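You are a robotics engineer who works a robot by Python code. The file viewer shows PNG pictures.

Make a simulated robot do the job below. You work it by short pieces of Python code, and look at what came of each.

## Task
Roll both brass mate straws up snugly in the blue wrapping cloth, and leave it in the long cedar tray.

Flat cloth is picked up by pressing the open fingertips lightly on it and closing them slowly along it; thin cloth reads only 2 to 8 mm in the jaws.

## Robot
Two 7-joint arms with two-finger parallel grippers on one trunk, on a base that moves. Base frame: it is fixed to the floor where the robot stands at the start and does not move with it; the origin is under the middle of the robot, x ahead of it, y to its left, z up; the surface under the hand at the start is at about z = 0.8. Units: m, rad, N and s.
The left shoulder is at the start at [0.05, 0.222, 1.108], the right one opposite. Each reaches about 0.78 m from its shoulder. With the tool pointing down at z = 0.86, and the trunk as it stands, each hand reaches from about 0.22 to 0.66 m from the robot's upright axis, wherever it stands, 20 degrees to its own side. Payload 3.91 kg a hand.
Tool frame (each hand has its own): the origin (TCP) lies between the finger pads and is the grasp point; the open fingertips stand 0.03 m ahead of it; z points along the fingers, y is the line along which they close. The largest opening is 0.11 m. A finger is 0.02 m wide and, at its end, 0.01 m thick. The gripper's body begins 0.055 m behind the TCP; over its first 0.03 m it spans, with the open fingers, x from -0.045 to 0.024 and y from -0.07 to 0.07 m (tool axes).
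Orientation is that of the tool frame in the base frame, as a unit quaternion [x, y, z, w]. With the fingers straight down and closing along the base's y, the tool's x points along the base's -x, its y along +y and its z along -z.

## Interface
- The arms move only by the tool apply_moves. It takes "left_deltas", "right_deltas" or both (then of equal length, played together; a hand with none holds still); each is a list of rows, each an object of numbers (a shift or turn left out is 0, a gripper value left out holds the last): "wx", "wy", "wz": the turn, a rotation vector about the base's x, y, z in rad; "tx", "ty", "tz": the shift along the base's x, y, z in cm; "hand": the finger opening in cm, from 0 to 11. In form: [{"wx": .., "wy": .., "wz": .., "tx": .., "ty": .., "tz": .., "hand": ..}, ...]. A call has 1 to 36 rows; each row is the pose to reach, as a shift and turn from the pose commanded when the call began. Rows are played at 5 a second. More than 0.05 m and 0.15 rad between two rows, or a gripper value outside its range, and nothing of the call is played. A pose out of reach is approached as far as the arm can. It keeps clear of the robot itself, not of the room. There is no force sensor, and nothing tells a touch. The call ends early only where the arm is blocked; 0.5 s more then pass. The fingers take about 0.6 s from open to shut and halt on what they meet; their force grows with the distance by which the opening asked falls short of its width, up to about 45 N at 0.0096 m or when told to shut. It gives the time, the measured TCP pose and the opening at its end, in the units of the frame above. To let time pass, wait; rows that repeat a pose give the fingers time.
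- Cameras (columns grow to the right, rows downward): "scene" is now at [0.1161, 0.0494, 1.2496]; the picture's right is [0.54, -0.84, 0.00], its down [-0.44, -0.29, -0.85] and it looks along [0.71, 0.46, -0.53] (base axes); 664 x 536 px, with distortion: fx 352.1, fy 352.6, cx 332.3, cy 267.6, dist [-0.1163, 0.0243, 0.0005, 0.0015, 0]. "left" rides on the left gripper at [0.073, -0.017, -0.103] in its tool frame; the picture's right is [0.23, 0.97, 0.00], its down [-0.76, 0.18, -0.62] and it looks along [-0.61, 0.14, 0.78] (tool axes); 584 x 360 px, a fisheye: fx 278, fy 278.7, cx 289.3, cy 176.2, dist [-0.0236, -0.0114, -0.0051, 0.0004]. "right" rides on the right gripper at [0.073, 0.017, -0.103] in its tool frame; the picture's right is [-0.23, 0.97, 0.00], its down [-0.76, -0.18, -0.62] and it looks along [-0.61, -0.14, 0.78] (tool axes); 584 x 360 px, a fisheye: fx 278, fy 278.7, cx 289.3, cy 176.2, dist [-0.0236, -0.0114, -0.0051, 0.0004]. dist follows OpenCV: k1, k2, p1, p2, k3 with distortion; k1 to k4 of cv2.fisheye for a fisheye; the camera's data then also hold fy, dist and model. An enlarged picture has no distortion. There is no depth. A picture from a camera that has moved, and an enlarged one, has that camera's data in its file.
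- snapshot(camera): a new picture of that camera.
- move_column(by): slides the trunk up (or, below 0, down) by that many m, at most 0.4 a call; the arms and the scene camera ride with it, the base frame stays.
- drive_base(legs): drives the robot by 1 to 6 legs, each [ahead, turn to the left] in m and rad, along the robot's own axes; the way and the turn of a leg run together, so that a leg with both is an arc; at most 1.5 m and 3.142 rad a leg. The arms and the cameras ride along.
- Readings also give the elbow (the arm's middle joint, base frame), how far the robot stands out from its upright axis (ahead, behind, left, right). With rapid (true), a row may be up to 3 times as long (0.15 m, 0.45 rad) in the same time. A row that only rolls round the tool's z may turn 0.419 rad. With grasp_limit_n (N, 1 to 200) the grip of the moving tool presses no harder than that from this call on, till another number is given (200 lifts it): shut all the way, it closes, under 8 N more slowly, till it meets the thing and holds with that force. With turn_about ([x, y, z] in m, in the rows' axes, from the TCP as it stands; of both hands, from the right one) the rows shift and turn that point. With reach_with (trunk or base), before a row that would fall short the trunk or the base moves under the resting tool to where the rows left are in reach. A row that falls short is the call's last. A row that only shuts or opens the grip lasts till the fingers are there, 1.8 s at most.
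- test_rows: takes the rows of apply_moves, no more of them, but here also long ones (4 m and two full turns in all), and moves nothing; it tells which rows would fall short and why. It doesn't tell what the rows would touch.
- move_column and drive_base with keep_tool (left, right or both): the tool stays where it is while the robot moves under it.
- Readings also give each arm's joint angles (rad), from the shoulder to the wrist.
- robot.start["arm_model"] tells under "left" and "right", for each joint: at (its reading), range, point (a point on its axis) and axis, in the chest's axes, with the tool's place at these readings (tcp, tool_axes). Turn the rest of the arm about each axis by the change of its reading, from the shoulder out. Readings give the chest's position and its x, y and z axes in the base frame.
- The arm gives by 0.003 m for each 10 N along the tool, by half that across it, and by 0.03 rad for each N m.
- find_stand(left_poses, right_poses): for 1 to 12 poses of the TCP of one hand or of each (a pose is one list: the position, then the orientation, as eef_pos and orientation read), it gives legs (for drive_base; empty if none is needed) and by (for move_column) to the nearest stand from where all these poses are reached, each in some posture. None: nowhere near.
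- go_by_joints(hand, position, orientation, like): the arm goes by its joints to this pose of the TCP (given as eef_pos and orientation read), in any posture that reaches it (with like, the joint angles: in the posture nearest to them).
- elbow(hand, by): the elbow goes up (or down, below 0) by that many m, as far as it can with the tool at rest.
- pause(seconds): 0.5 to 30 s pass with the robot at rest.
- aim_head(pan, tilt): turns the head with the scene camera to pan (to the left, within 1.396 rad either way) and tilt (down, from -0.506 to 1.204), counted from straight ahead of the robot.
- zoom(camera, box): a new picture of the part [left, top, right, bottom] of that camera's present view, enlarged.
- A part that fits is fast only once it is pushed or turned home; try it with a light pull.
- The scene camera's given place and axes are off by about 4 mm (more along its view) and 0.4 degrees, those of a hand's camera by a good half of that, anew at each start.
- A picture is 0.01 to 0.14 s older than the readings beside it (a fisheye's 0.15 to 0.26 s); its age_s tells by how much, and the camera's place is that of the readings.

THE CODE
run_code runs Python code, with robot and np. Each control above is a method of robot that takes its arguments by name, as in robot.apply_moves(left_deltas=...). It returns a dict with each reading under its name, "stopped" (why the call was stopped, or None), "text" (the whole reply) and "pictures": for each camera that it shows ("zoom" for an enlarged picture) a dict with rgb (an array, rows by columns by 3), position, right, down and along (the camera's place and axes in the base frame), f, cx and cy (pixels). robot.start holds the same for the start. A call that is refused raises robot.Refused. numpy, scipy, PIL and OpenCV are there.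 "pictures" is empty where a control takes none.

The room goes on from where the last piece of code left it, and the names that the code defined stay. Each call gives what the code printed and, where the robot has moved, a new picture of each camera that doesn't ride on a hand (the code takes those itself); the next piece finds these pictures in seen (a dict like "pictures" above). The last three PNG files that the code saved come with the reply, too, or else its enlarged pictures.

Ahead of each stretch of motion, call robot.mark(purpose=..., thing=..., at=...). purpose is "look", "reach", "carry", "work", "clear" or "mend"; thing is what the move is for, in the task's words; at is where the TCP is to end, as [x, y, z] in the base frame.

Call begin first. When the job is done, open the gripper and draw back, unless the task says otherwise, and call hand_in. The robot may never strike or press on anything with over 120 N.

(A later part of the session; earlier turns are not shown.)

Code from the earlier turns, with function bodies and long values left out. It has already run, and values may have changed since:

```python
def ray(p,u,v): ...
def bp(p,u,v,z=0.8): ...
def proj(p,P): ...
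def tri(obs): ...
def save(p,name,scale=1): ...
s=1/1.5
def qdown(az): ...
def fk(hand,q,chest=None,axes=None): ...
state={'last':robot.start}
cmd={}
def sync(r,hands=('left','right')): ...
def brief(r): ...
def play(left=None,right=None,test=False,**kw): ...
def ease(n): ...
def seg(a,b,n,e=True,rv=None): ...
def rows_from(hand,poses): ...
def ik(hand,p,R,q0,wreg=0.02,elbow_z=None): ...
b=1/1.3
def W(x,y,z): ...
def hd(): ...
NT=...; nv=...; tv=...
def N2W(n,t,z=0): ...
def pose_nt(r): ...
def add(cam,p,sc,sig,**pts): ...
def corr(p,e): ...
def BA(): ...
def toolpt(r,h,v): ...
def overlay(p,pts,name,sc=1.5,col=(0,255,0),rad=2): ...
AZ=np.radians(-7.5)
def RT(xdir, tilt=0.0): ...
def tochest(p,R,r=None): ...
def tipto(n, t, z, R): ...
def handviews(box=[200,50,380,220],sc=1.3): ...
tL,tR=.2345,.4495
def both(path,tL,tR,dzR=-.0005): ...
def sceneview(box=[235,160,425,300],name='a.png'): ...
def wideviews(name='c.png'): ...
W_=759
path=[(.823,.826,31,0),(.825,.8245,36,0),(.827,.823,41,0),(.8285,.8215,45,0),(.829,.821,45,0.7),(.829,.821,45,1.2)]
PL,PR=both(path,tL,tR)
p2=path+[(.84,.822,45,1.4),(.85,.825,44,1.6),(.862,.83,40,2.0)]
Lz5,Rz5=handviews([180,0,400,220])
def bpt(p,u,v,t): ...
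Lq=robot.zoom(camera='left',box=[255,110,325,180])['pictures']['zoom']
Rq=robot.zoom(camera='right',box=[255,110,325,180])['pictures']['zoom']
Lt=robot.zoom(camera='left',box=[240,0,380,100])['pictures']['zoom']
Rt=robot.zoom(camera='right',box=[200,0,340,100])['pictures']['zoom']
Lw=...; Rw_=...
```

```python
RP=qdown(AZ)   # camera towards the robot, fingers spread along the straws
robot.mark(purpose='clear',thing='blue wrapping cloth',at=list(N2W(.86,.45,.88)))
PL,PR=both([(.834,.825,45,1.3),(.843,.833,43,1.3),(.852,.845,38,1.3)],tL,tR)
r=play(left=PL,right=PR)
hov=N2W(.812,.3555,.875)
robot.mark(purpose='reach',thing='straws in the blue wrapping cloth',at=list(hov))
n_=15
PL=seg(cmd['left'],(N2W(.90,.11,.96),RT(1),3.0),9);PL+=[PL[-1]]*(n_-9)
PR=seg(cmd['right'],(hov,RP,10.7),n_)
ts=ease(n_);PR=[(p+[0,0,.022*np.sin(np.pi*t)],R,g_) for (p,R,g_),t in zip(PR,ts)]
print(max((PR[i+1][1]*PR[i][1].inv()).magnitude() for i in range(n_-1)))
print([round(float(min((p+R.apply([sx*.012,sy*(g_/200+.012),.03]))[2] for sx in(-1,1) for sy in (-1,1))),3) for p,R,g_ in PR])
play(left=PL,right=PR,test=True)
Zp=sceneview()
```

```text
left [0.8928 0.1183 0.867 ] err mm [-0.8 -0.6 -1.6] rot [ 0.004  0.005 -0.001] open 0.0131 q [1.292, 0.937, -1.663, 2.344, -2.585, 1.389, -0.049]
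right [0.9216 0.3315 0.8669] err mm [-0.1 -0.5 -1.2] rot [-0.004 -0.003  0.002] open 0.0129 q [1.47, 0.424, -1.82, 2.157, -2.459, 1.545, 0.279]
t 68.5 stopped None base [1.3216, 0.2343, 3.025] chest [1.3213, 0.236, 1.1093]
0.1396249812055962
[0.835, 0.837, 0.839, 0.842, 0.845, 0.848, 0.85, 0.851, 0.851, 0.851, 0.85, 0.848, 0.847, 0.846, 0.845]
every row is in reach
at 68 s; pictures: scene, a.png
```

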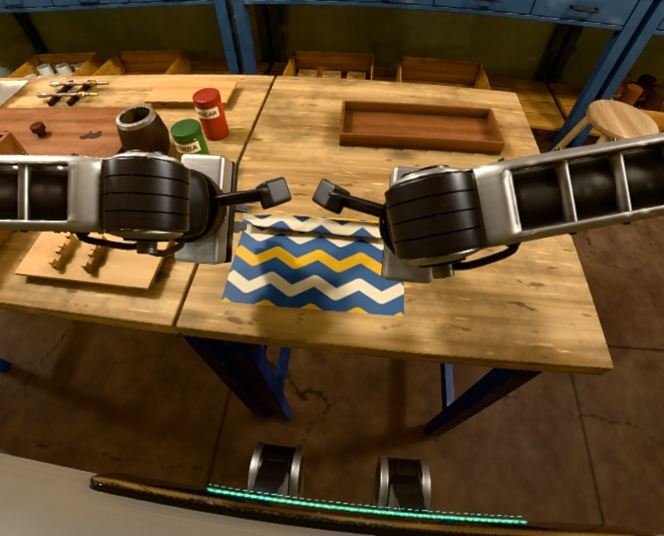

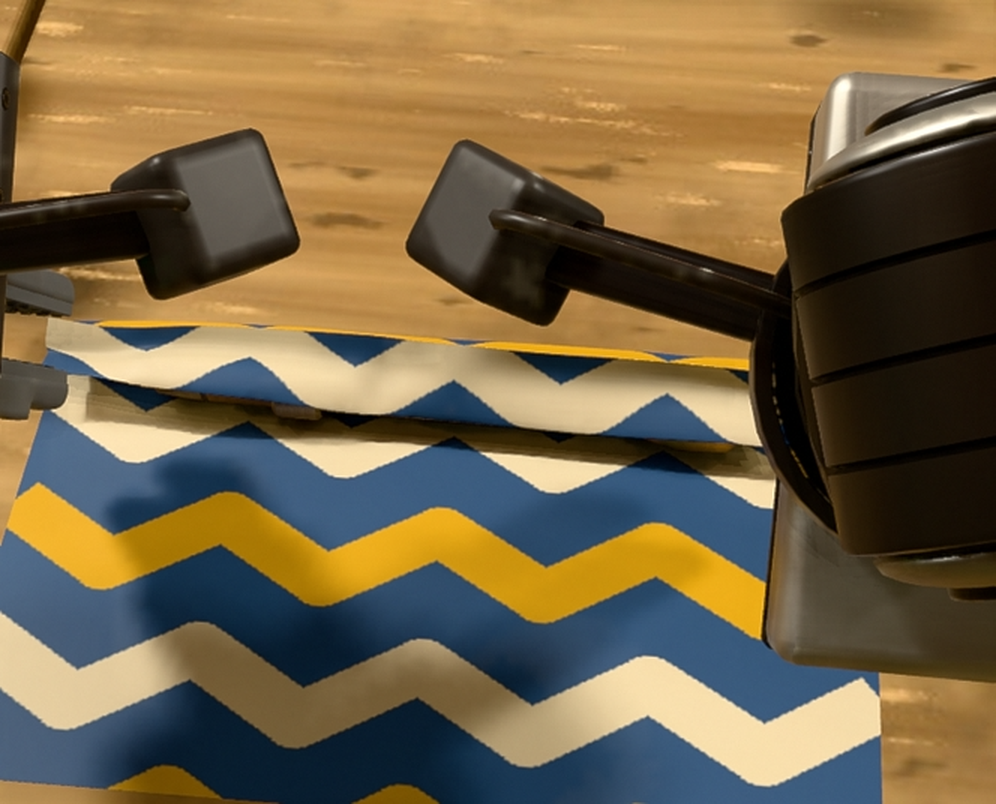

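```python
r=play(left=PL,right=PR)
Zp=sceneview()
Rf=robot.snapshot(camera='right')['pictures']['right'];save(Rf,'b.png',1.8)
Rw_=robot.zoom(camera='right',box=[0,0,584,360])['pictures']['zoom'];save(Rw_['rgb'][130:350,140:420],'c.png',4)
```

```text
left [ 0.9089 -0.009   0.9598] err mm [ 2.2 -0.6 -0.2] rot [ 0.001 -0.002  0.002] open 0.0299 q [1.6, 1.201, -1.47, 2.044, -1.501, 1.682, -0.735]
right [0.8523 0.2463 0.8756] err mm [ 0.8 -0.2  0.6] rot [-0.004 -0.002 -0.003] open 0.1067 q [1.573, 0.04, -1.731, 1.255, -1.515, 1.417, -1.916]
t 71.8 stopped None base [1.3216, 0.2343, 3.025] chest [1.3214, 0.2355, 1.1109]
at 72 s; pictures: scene, a.png, b.png, c.png
```

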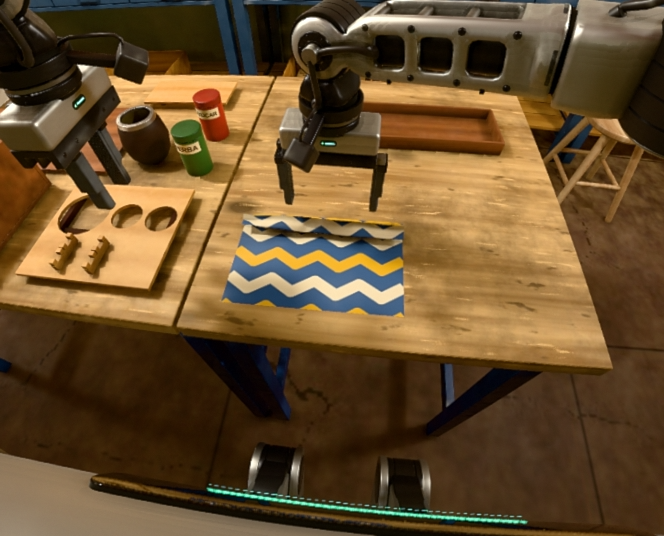

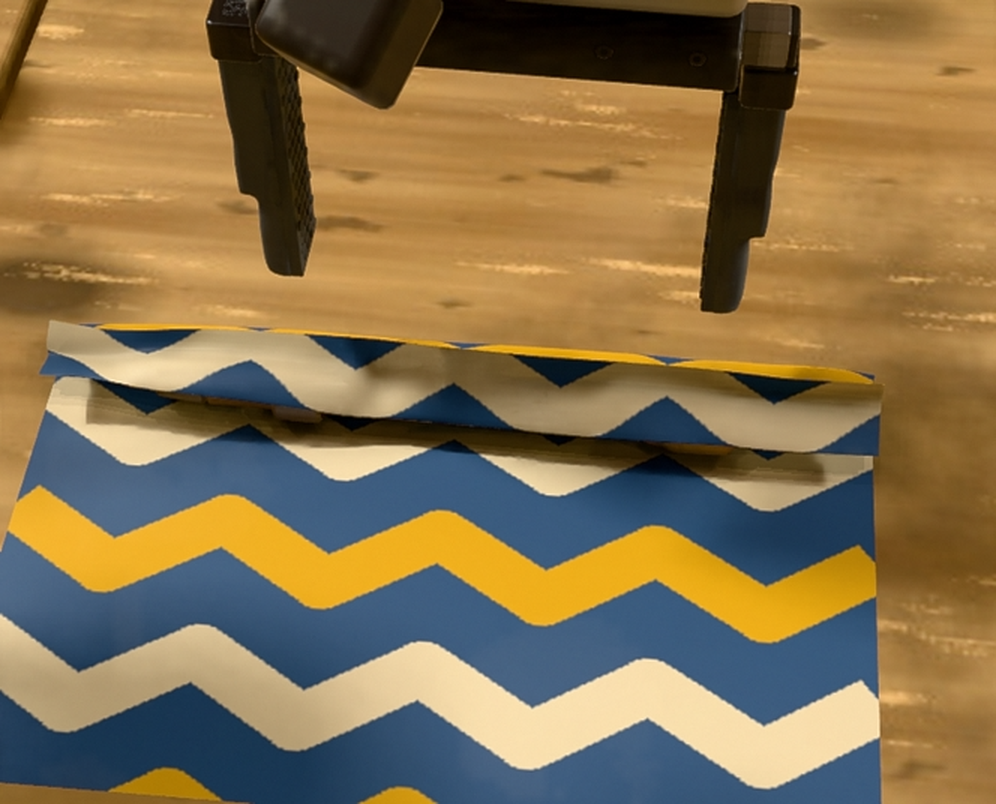

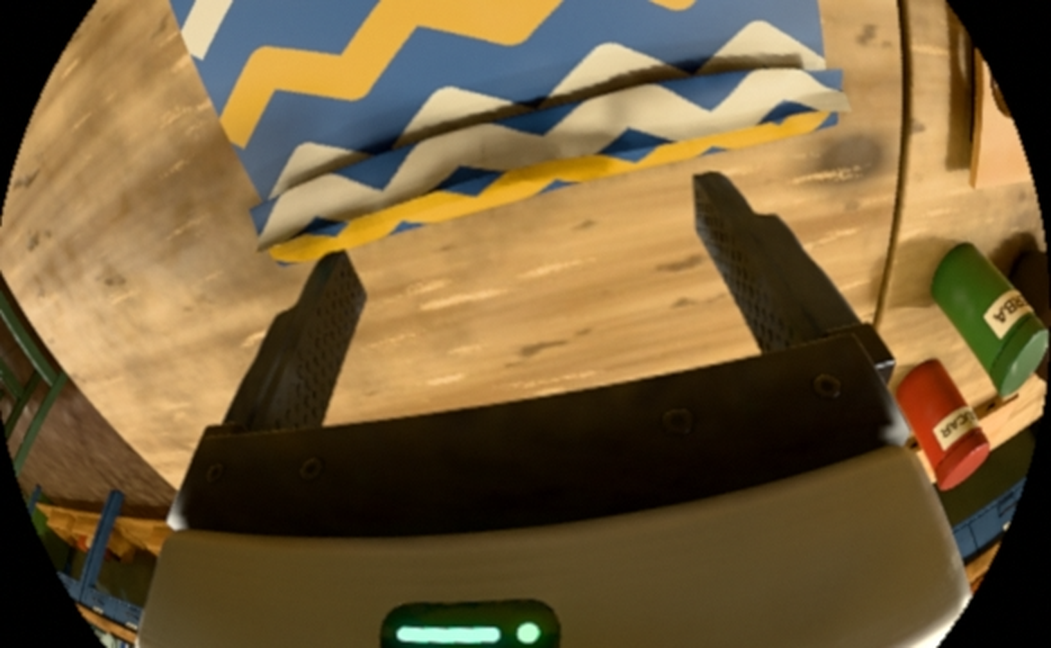

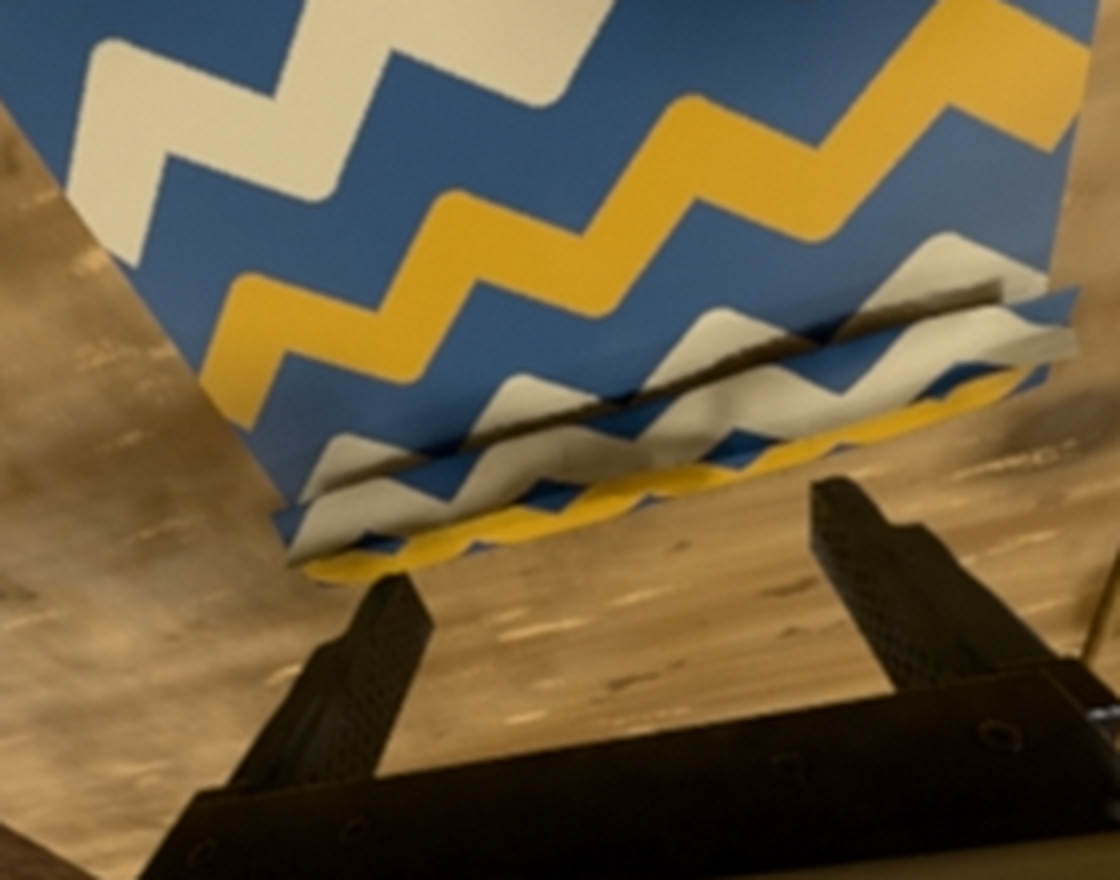

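```python
Zs1=sceneview([270,205,350,255],'a.png')
Rz6=robot.zoom(camera='right',box=[290,0,450,130])['pictures']['zoom'];save(Rz6,'b.png',1.6)
Lw6=robot.zoom(camera='left',box=[0,0,584,360])['pictures']['zoom'];save(Lw6['rgb'][:300,100:400],'c.png',3.2)
```

```text
at 72 s; pictures: a.png, b.png, c.png
```

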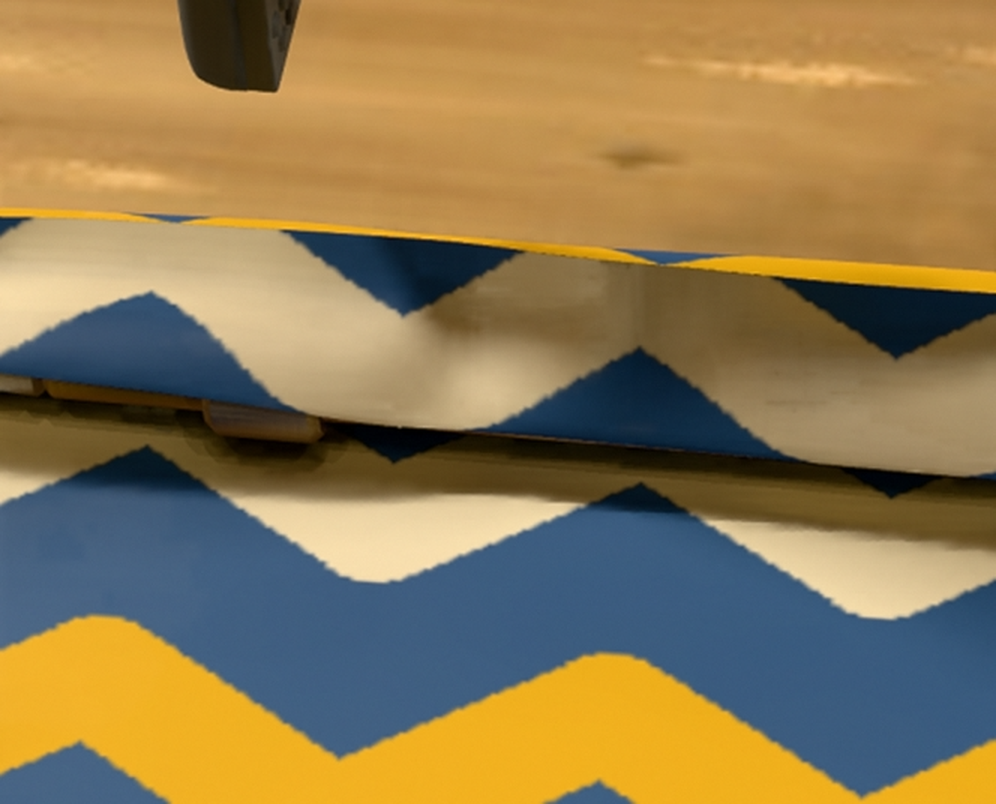

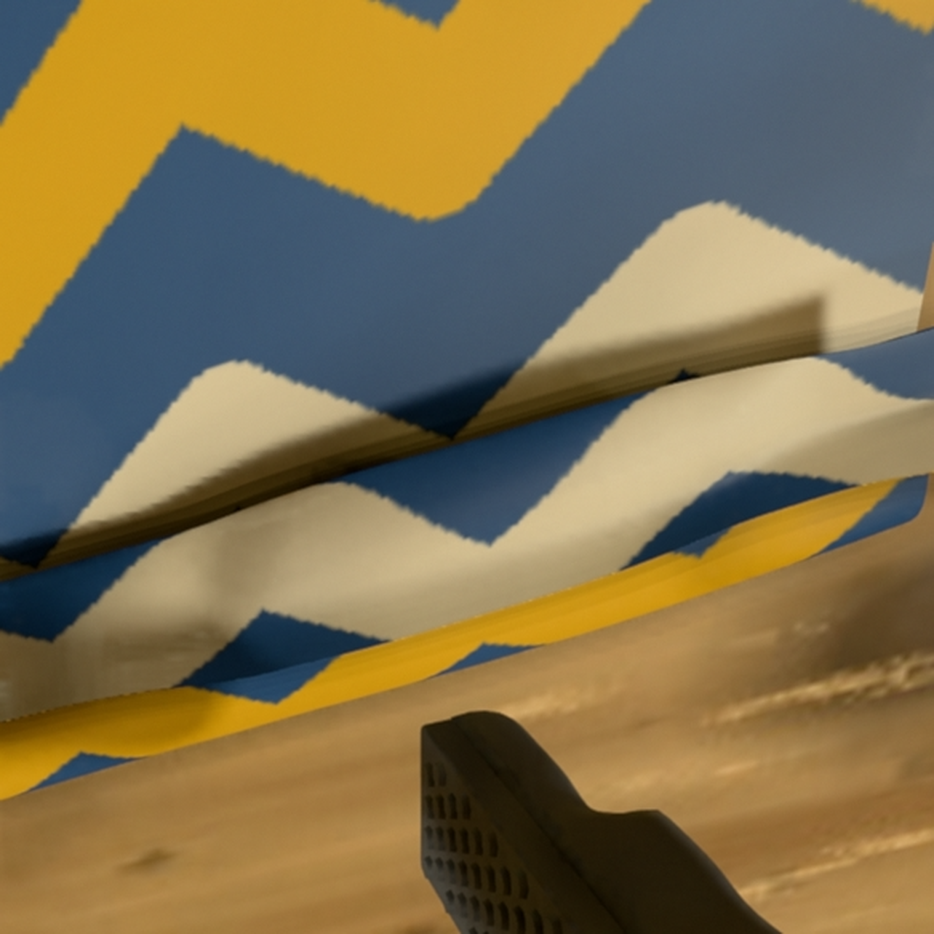

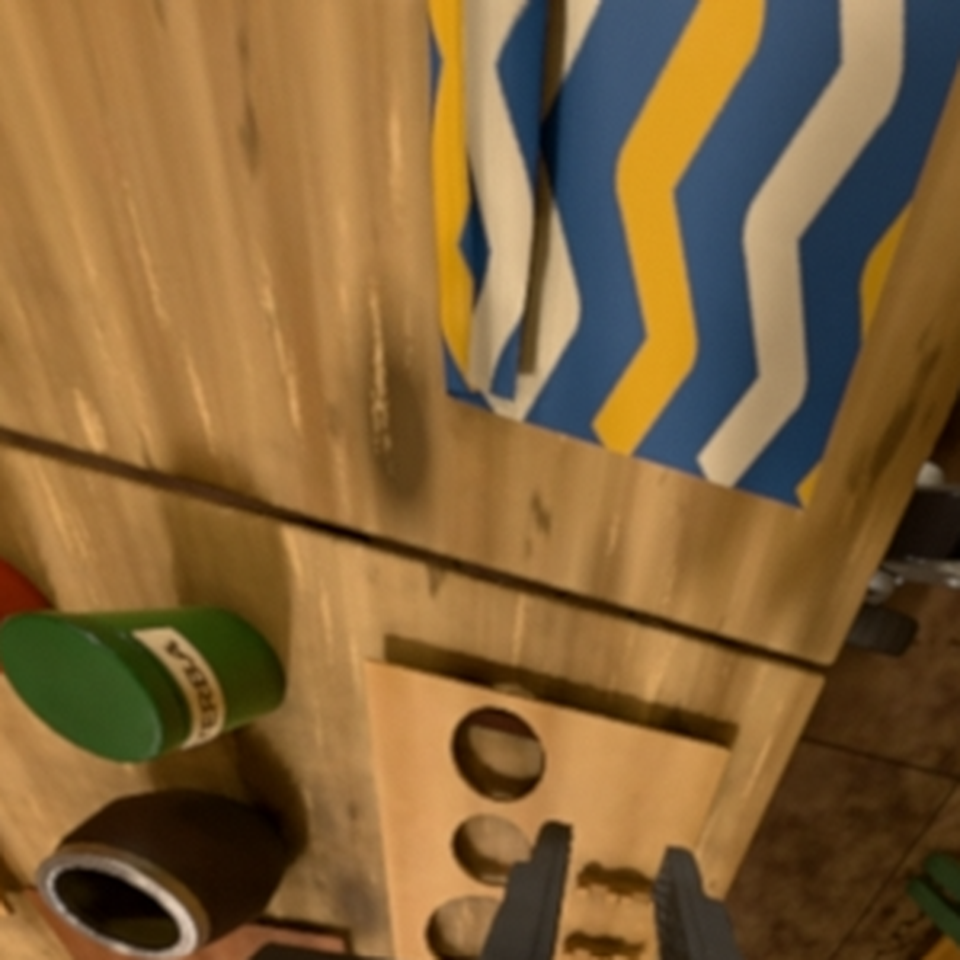

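```python
k=1/1.6
flat=[((148,446),(452,436)),((640,483),(37,567)),((340,757),(184,125)),((80,742),(438,27))]
dd=[bp(Rz6,q[0]*k,q[1]*k,.8012)-bp(Zs1,p[0]*s,p[1]*s,.8012) for p,q in flat];print(np.array(dd)@nv,np.array(dd)@tv)
Zs1c=dict(Zs1);Zs1c['position']=Zs1['position']+np.mean(dd,0)
for nm,p,q in [('v1',(152,292),(491,545)),('v2',(640,348),(53,641)),('tip',(403,316),(263,610)),('edge1',(280,231),(390,639)),('edge2',(523,252),(179,686)),('apex',(487,429),(162,540))]+[('flat',)+f_ for f_ in flat]:
    X,e=tri([(Zs1c,p[0]*s,p[1]*s),(Rz6,q[0]*k,q[1]*k)]);print(nm,NT(X),round(X[2],4),round(e[0],4))
print('rear silhouette',NT(bp(Rz6,440*k,675*k,.812)),NT(bp(Rz6,30*k,792*k,.812)),NT(bp(Rz6,810*k,556*k,.812)))
print('collar front',NT(bp(Zs1c,262*s,440*s,.8035)),NT(bp(Zs1c,205*s,420*s,.808)),NT(bp(Zs1c,322*s,428*s,.808)))
r=state['last']
print('fingertip corner pred',proj(Rz6,[toolpt(r,'right',[sx*.01,sy*.0545,.03]) for sx in (1,-1) for sy in (1,-1)])*1.6, 'scene',proj(Zs1c,[toolpt(r,'right',[.01,sy*.0545,.03]) for sy in (1,-1)])*1.5)
```

```text
[0.0087 0.0064 0.0064 0.007 ] [0.0023 0.0007 0.0026 0.0036]
v1 [0.833 0.284] 0.821 0.0001
v2 [0.833 0.342] 0.8181 0.0009
tip [0.831 0.313] 0.8177 0.0006
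edge1 [0.826 0.298] 0.8257 0.0004
edge2 [0.826 0.327] 0.825 0.0012
apex [0.84  0.324] 0.8098 0.0005
flat [0.843 0.283] 0.804 0.0
flat [0.838 0.342] 0.799 0.0007
flat [0.883 0.314] 0.8002 0.0002
flat [0.885 0.284] 0.8008 0.0006
rear silhouette [0.814 0.287] [0.81  0.349] [0.819 0.238]
collar front [0.84  0.297] [0.841 0.291] [0.841 0.305]
fingertip corner pred [[ 411.5695  724.9953]
 [-435.2709  907.9682]
 [ 412.9188  871.8349]
 [-371.2048 1027.2754]] scene [[ 287.558    93.2332]
 [1232.0508  177.7149]]
at 72 s; pictures: none, as the robot has not moved
```

```python
tM=.3575
def rp(n,z,o=11,t=None): return (tipto(n,tM if t is None else t,z,RP),RP,o)
robot.mark(purpose='work',thing='blue wrapping cloth, rolling the straws up',at=list(rp(.869,.8155)[0]))
P=[rp(.8135,.834),rp(.8145,.824),rp(.815,.818),rp(.815,.8152),rp(.815,.8152)]
r=play(right=P);print(NT(r['right_eef_pos']))
def rollviews():
    Z=sceneview([225,180,425,325],'a.png')
    Rw=robot.zoom(camera='right',box=[0,0,584,360])['pictures']['zoom']
    Ra=robot.zoom(camera='right',box=[290,0,480,170])['pictures']['zoom'];Rb=robot.zoom(camera='right',box=[110,20,300,190])['pictures']['zoom']
    save(np.concatenate([Rb['rgb'],Ra['rgb']],1),'b.png',1.3)
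    Lw=robot.zoom(camera='left',box=[0,0,584,360])['pictures']['zoom'];save(Lw['rgb'][:200,190:390],'c.png',4)
    return Z,Rb,Ra,Rw,Lw
V=rollviews()
```

```text
left [ 0.9088 -0.009   0.9598] err mm [ 2.1 -0.6 -0.2] rot [ 0.001 -0.002  0.002] open 0.0299 q [1.6, 1.203, -1.47, 2.044, -1.501, 1.682, -0.735]
right [0.8542 0.248  0.8456] err mm [-0.5 -0.1  0.4] rot [-0.002  0.006 -0.003] open 0.1095 q [1.524, 0.042, -1.765, 1.257, -1.557, 1.365, -1.908]
t 72.8 stopped None base [1.3216, 0.2343, 3.025] chest [1.3214, 0.2355, 1.1109]
[0.815 0.357]
at 73 s; pictures: scene, a.png, b.png, c.png
```

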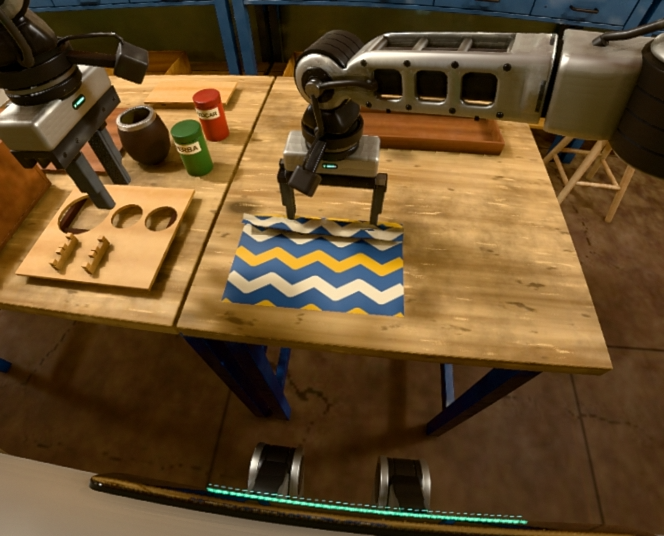

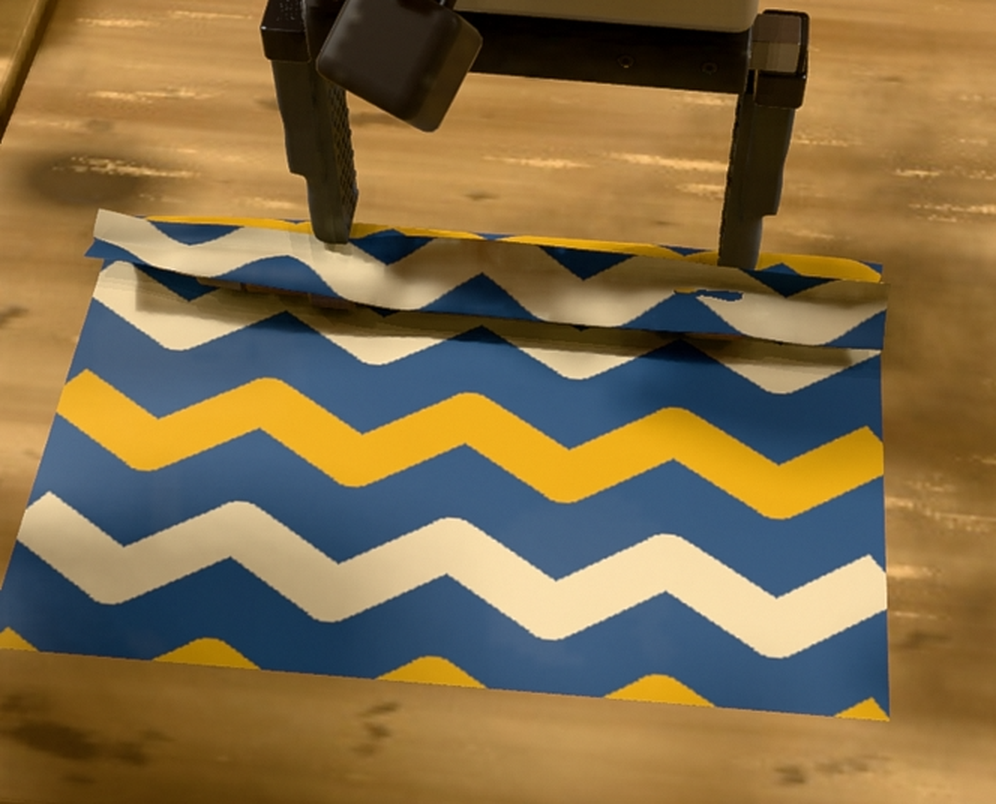

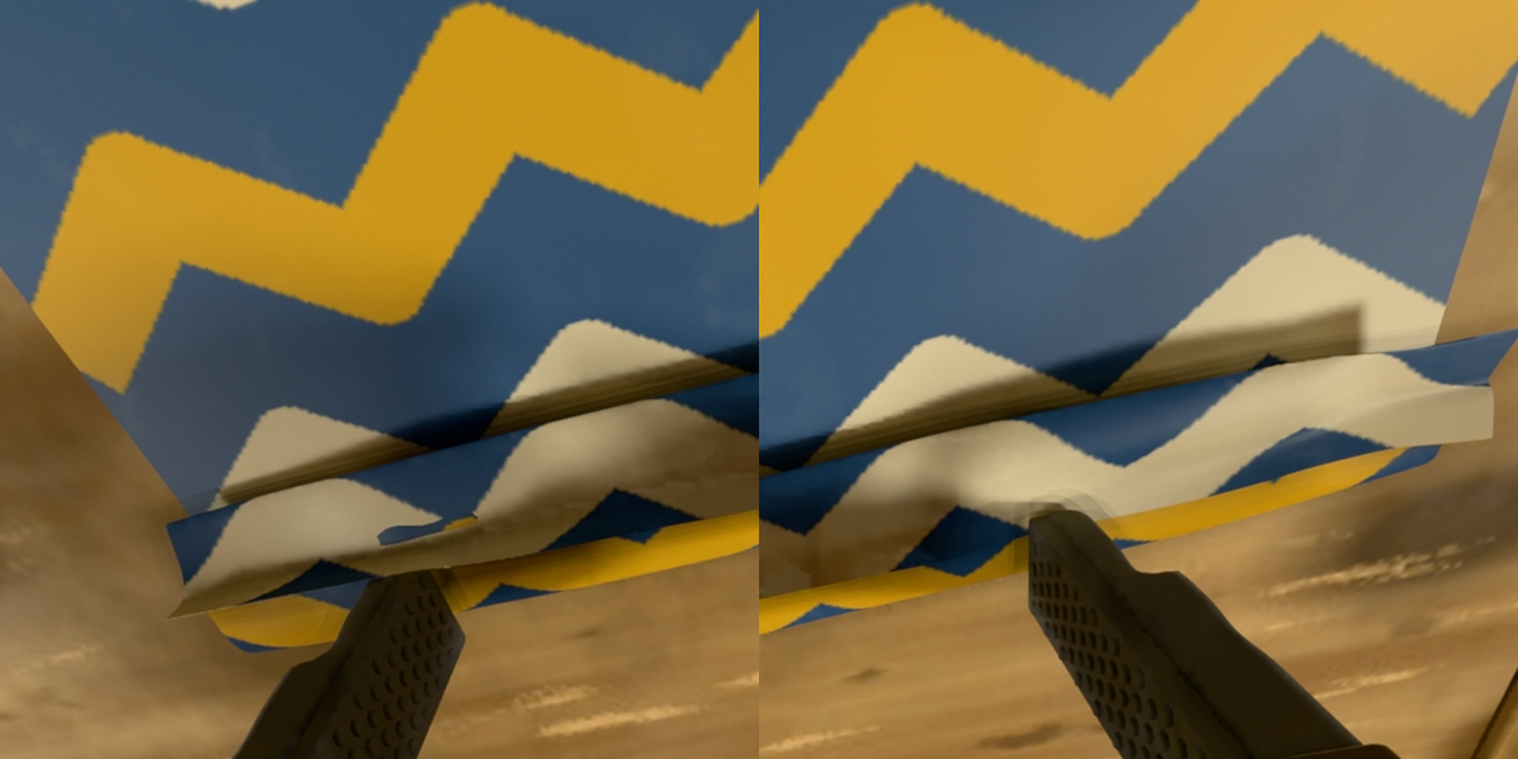

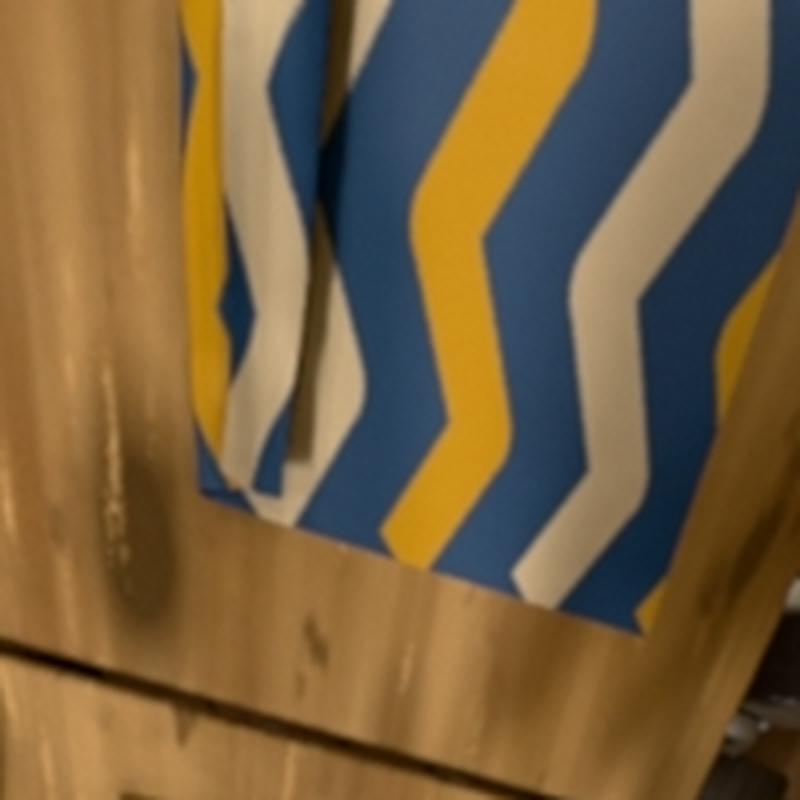

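```python
P=[rp(.815+d,.8143) for d in (.002,.006,.011,.016,.021,.026,.029)]
r=play(right=P);print(NT(r['right_eef_pos']))
V=rollviews()
```

```text
left [ 0.9089 -0.009   0.9599] err mm [ 2.2 -0.6 -0.1] rot [ 0.001 -0.002  0.002] open 0.0299 q [1.6, 1.201, -1.47, 2.044, -1.501, 1.682, -0.735]
right [0.8833 0.245  0.8444] err mm [-0.1  0.7  0.1] rot [-0.004  0.006 -0.003] open 0.1095 q [1.532, 0.077, -1.775, 1.405, -1.58, 1.354, -1.792]
t 74.9 stopped None base [1.3216, 0.2343, 3.025] chest [1.3214, 0.2355, 1.1109]
[0.844 0.358]
at 75 s; pictures: scene, a.png, b.png, c.png
```

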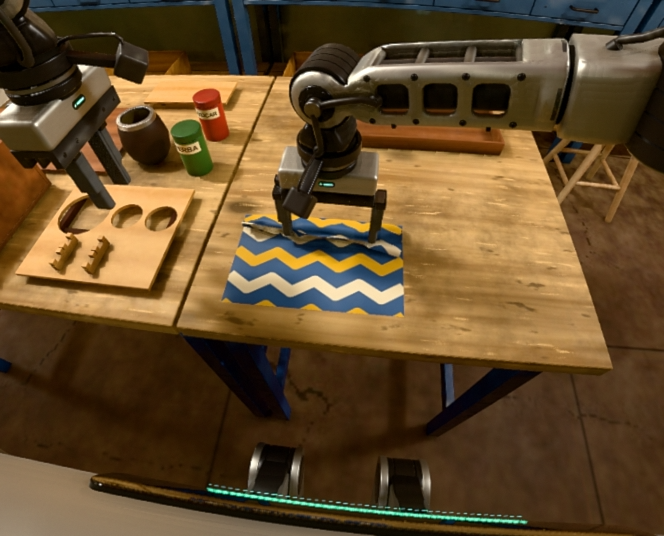

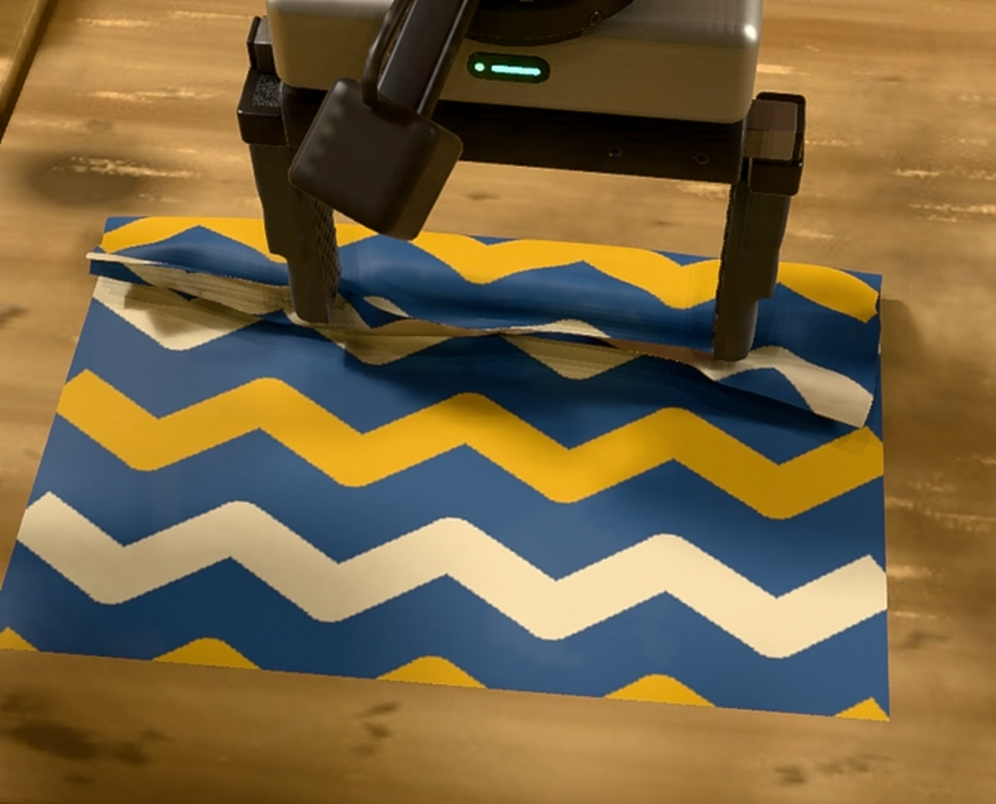

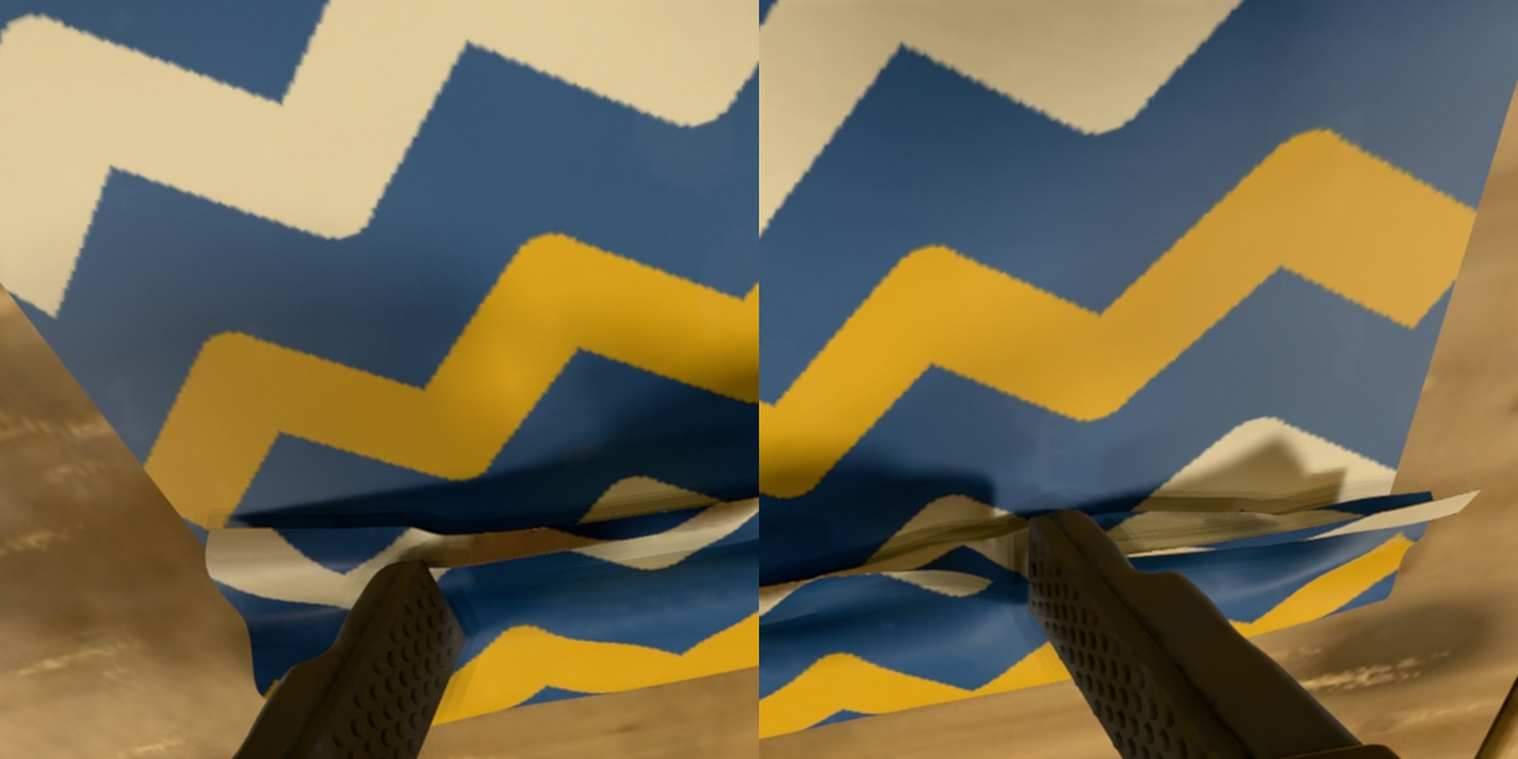

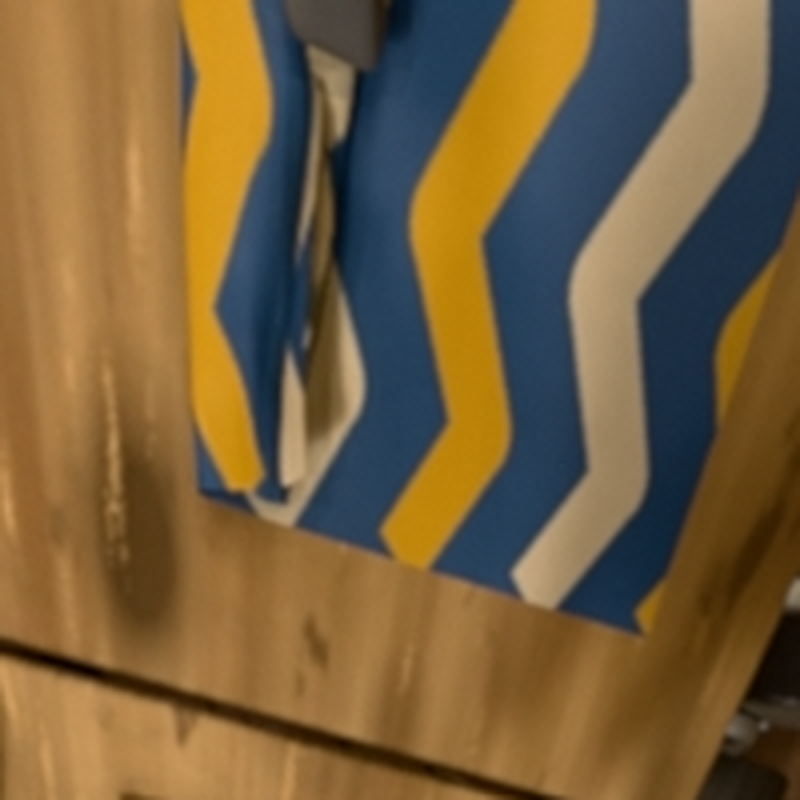

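```python
P=[rp(.849,.814),rp(.855,.8125),rp(.861,.811),rp(.867,.810),rp(.873,.811),rp(.876,.818),rp(.872,.828)]
r=play(right=P);print(NT(r['right_eef_pos']))
V=rollviews()
```

```text
left [ 0.9089 -0.0089  0.9599] err mm [ 2.2 -0.5 -0.1] rot [ 0.001 -0.002  0.002] open 0.0299 q [1.6, 1.201, -1.47, 2.044, -1.501, 1.682, -0.735]
right [0.912  0.2402 0.8594] err mm [ 0.8 -0.4  1.4] rot [-0.004  0.006 -0.003] open 0.1095 q [1.562, 0.103, -1.763, 1.538, -1.578, 1.374, -1.689]
t 77.2 stopped None base [1.3216, 0.2343, 3.025] chest [1.3214, 0.2355, 1.1109]
[0.873 0.357]
at 77 s; pictures: scene, a.png, b.png, c.png
```

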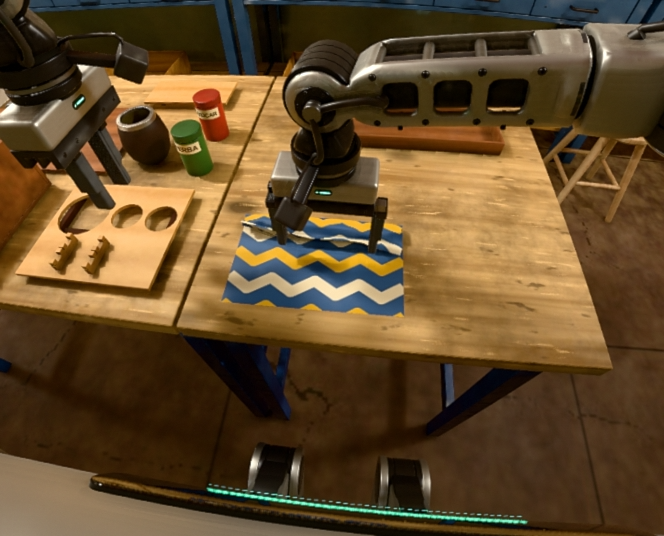

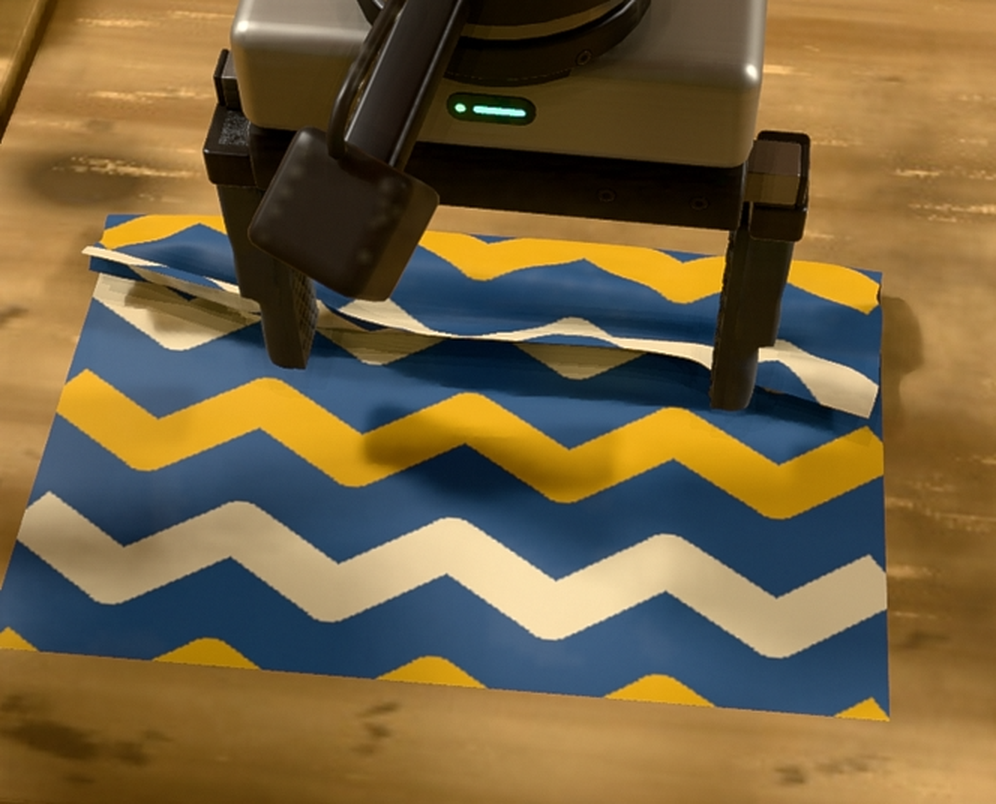

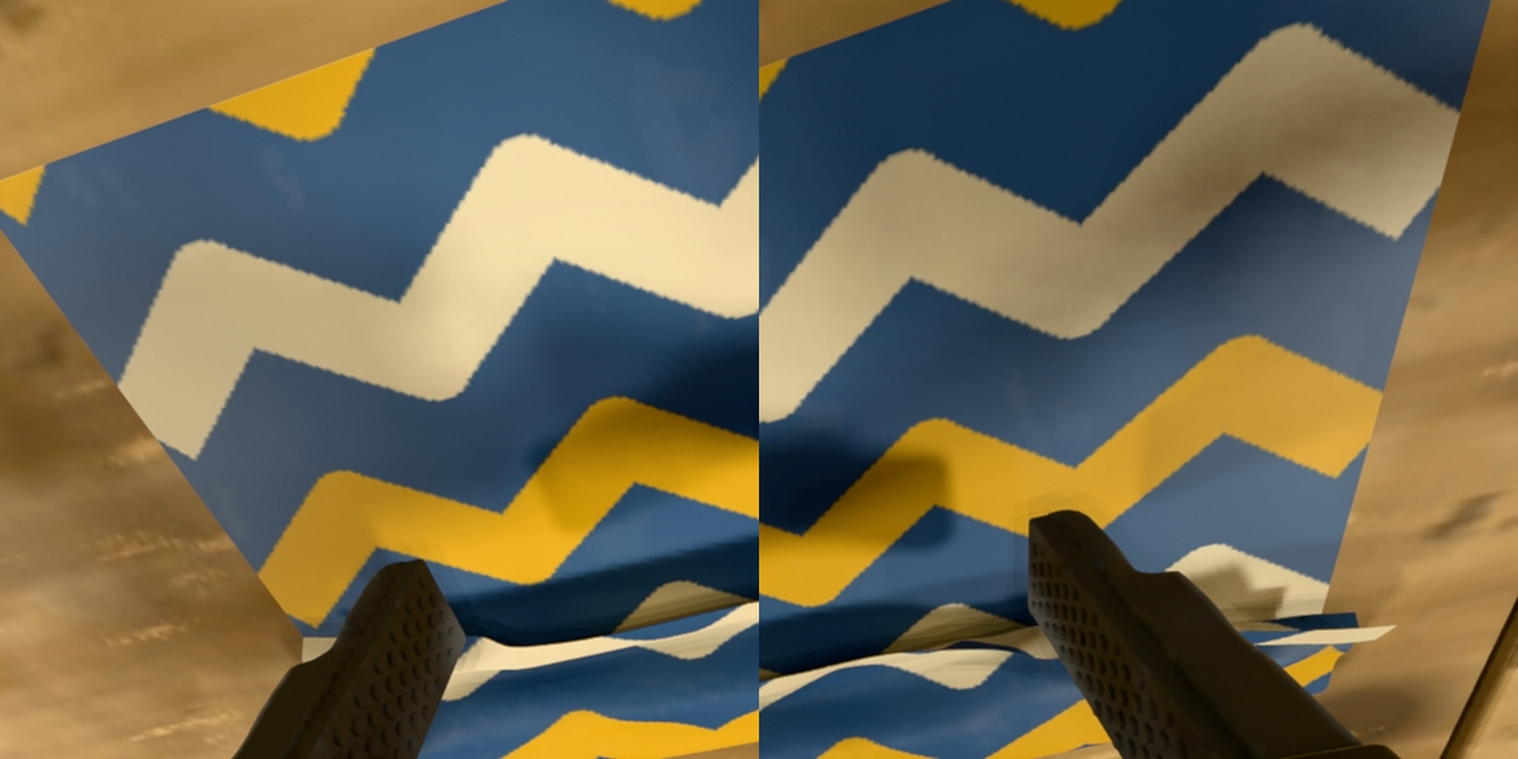

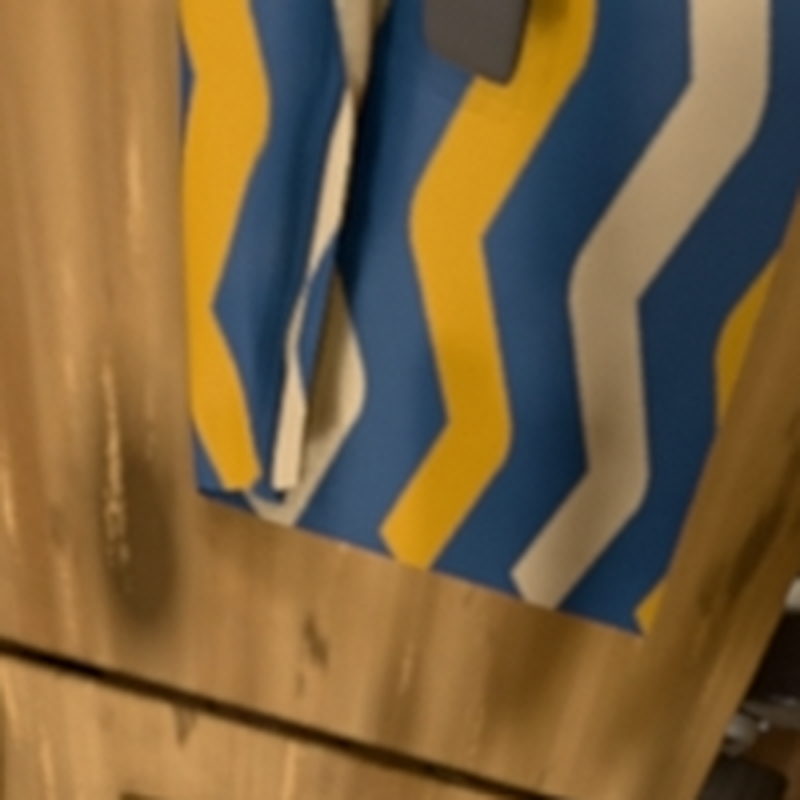

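```python
Za_=sceneview([235,200,300,255],'a.png');Zb_=sceneview([345,210,415,265],'b.png')
Rc=robot.zoom(camera='right',box=[220,100,460,220])['pictures']['zoom'];save(Rc,'c.png',2)
```

```text
at 77 s; pictures: a.png, b.png, c.png
```

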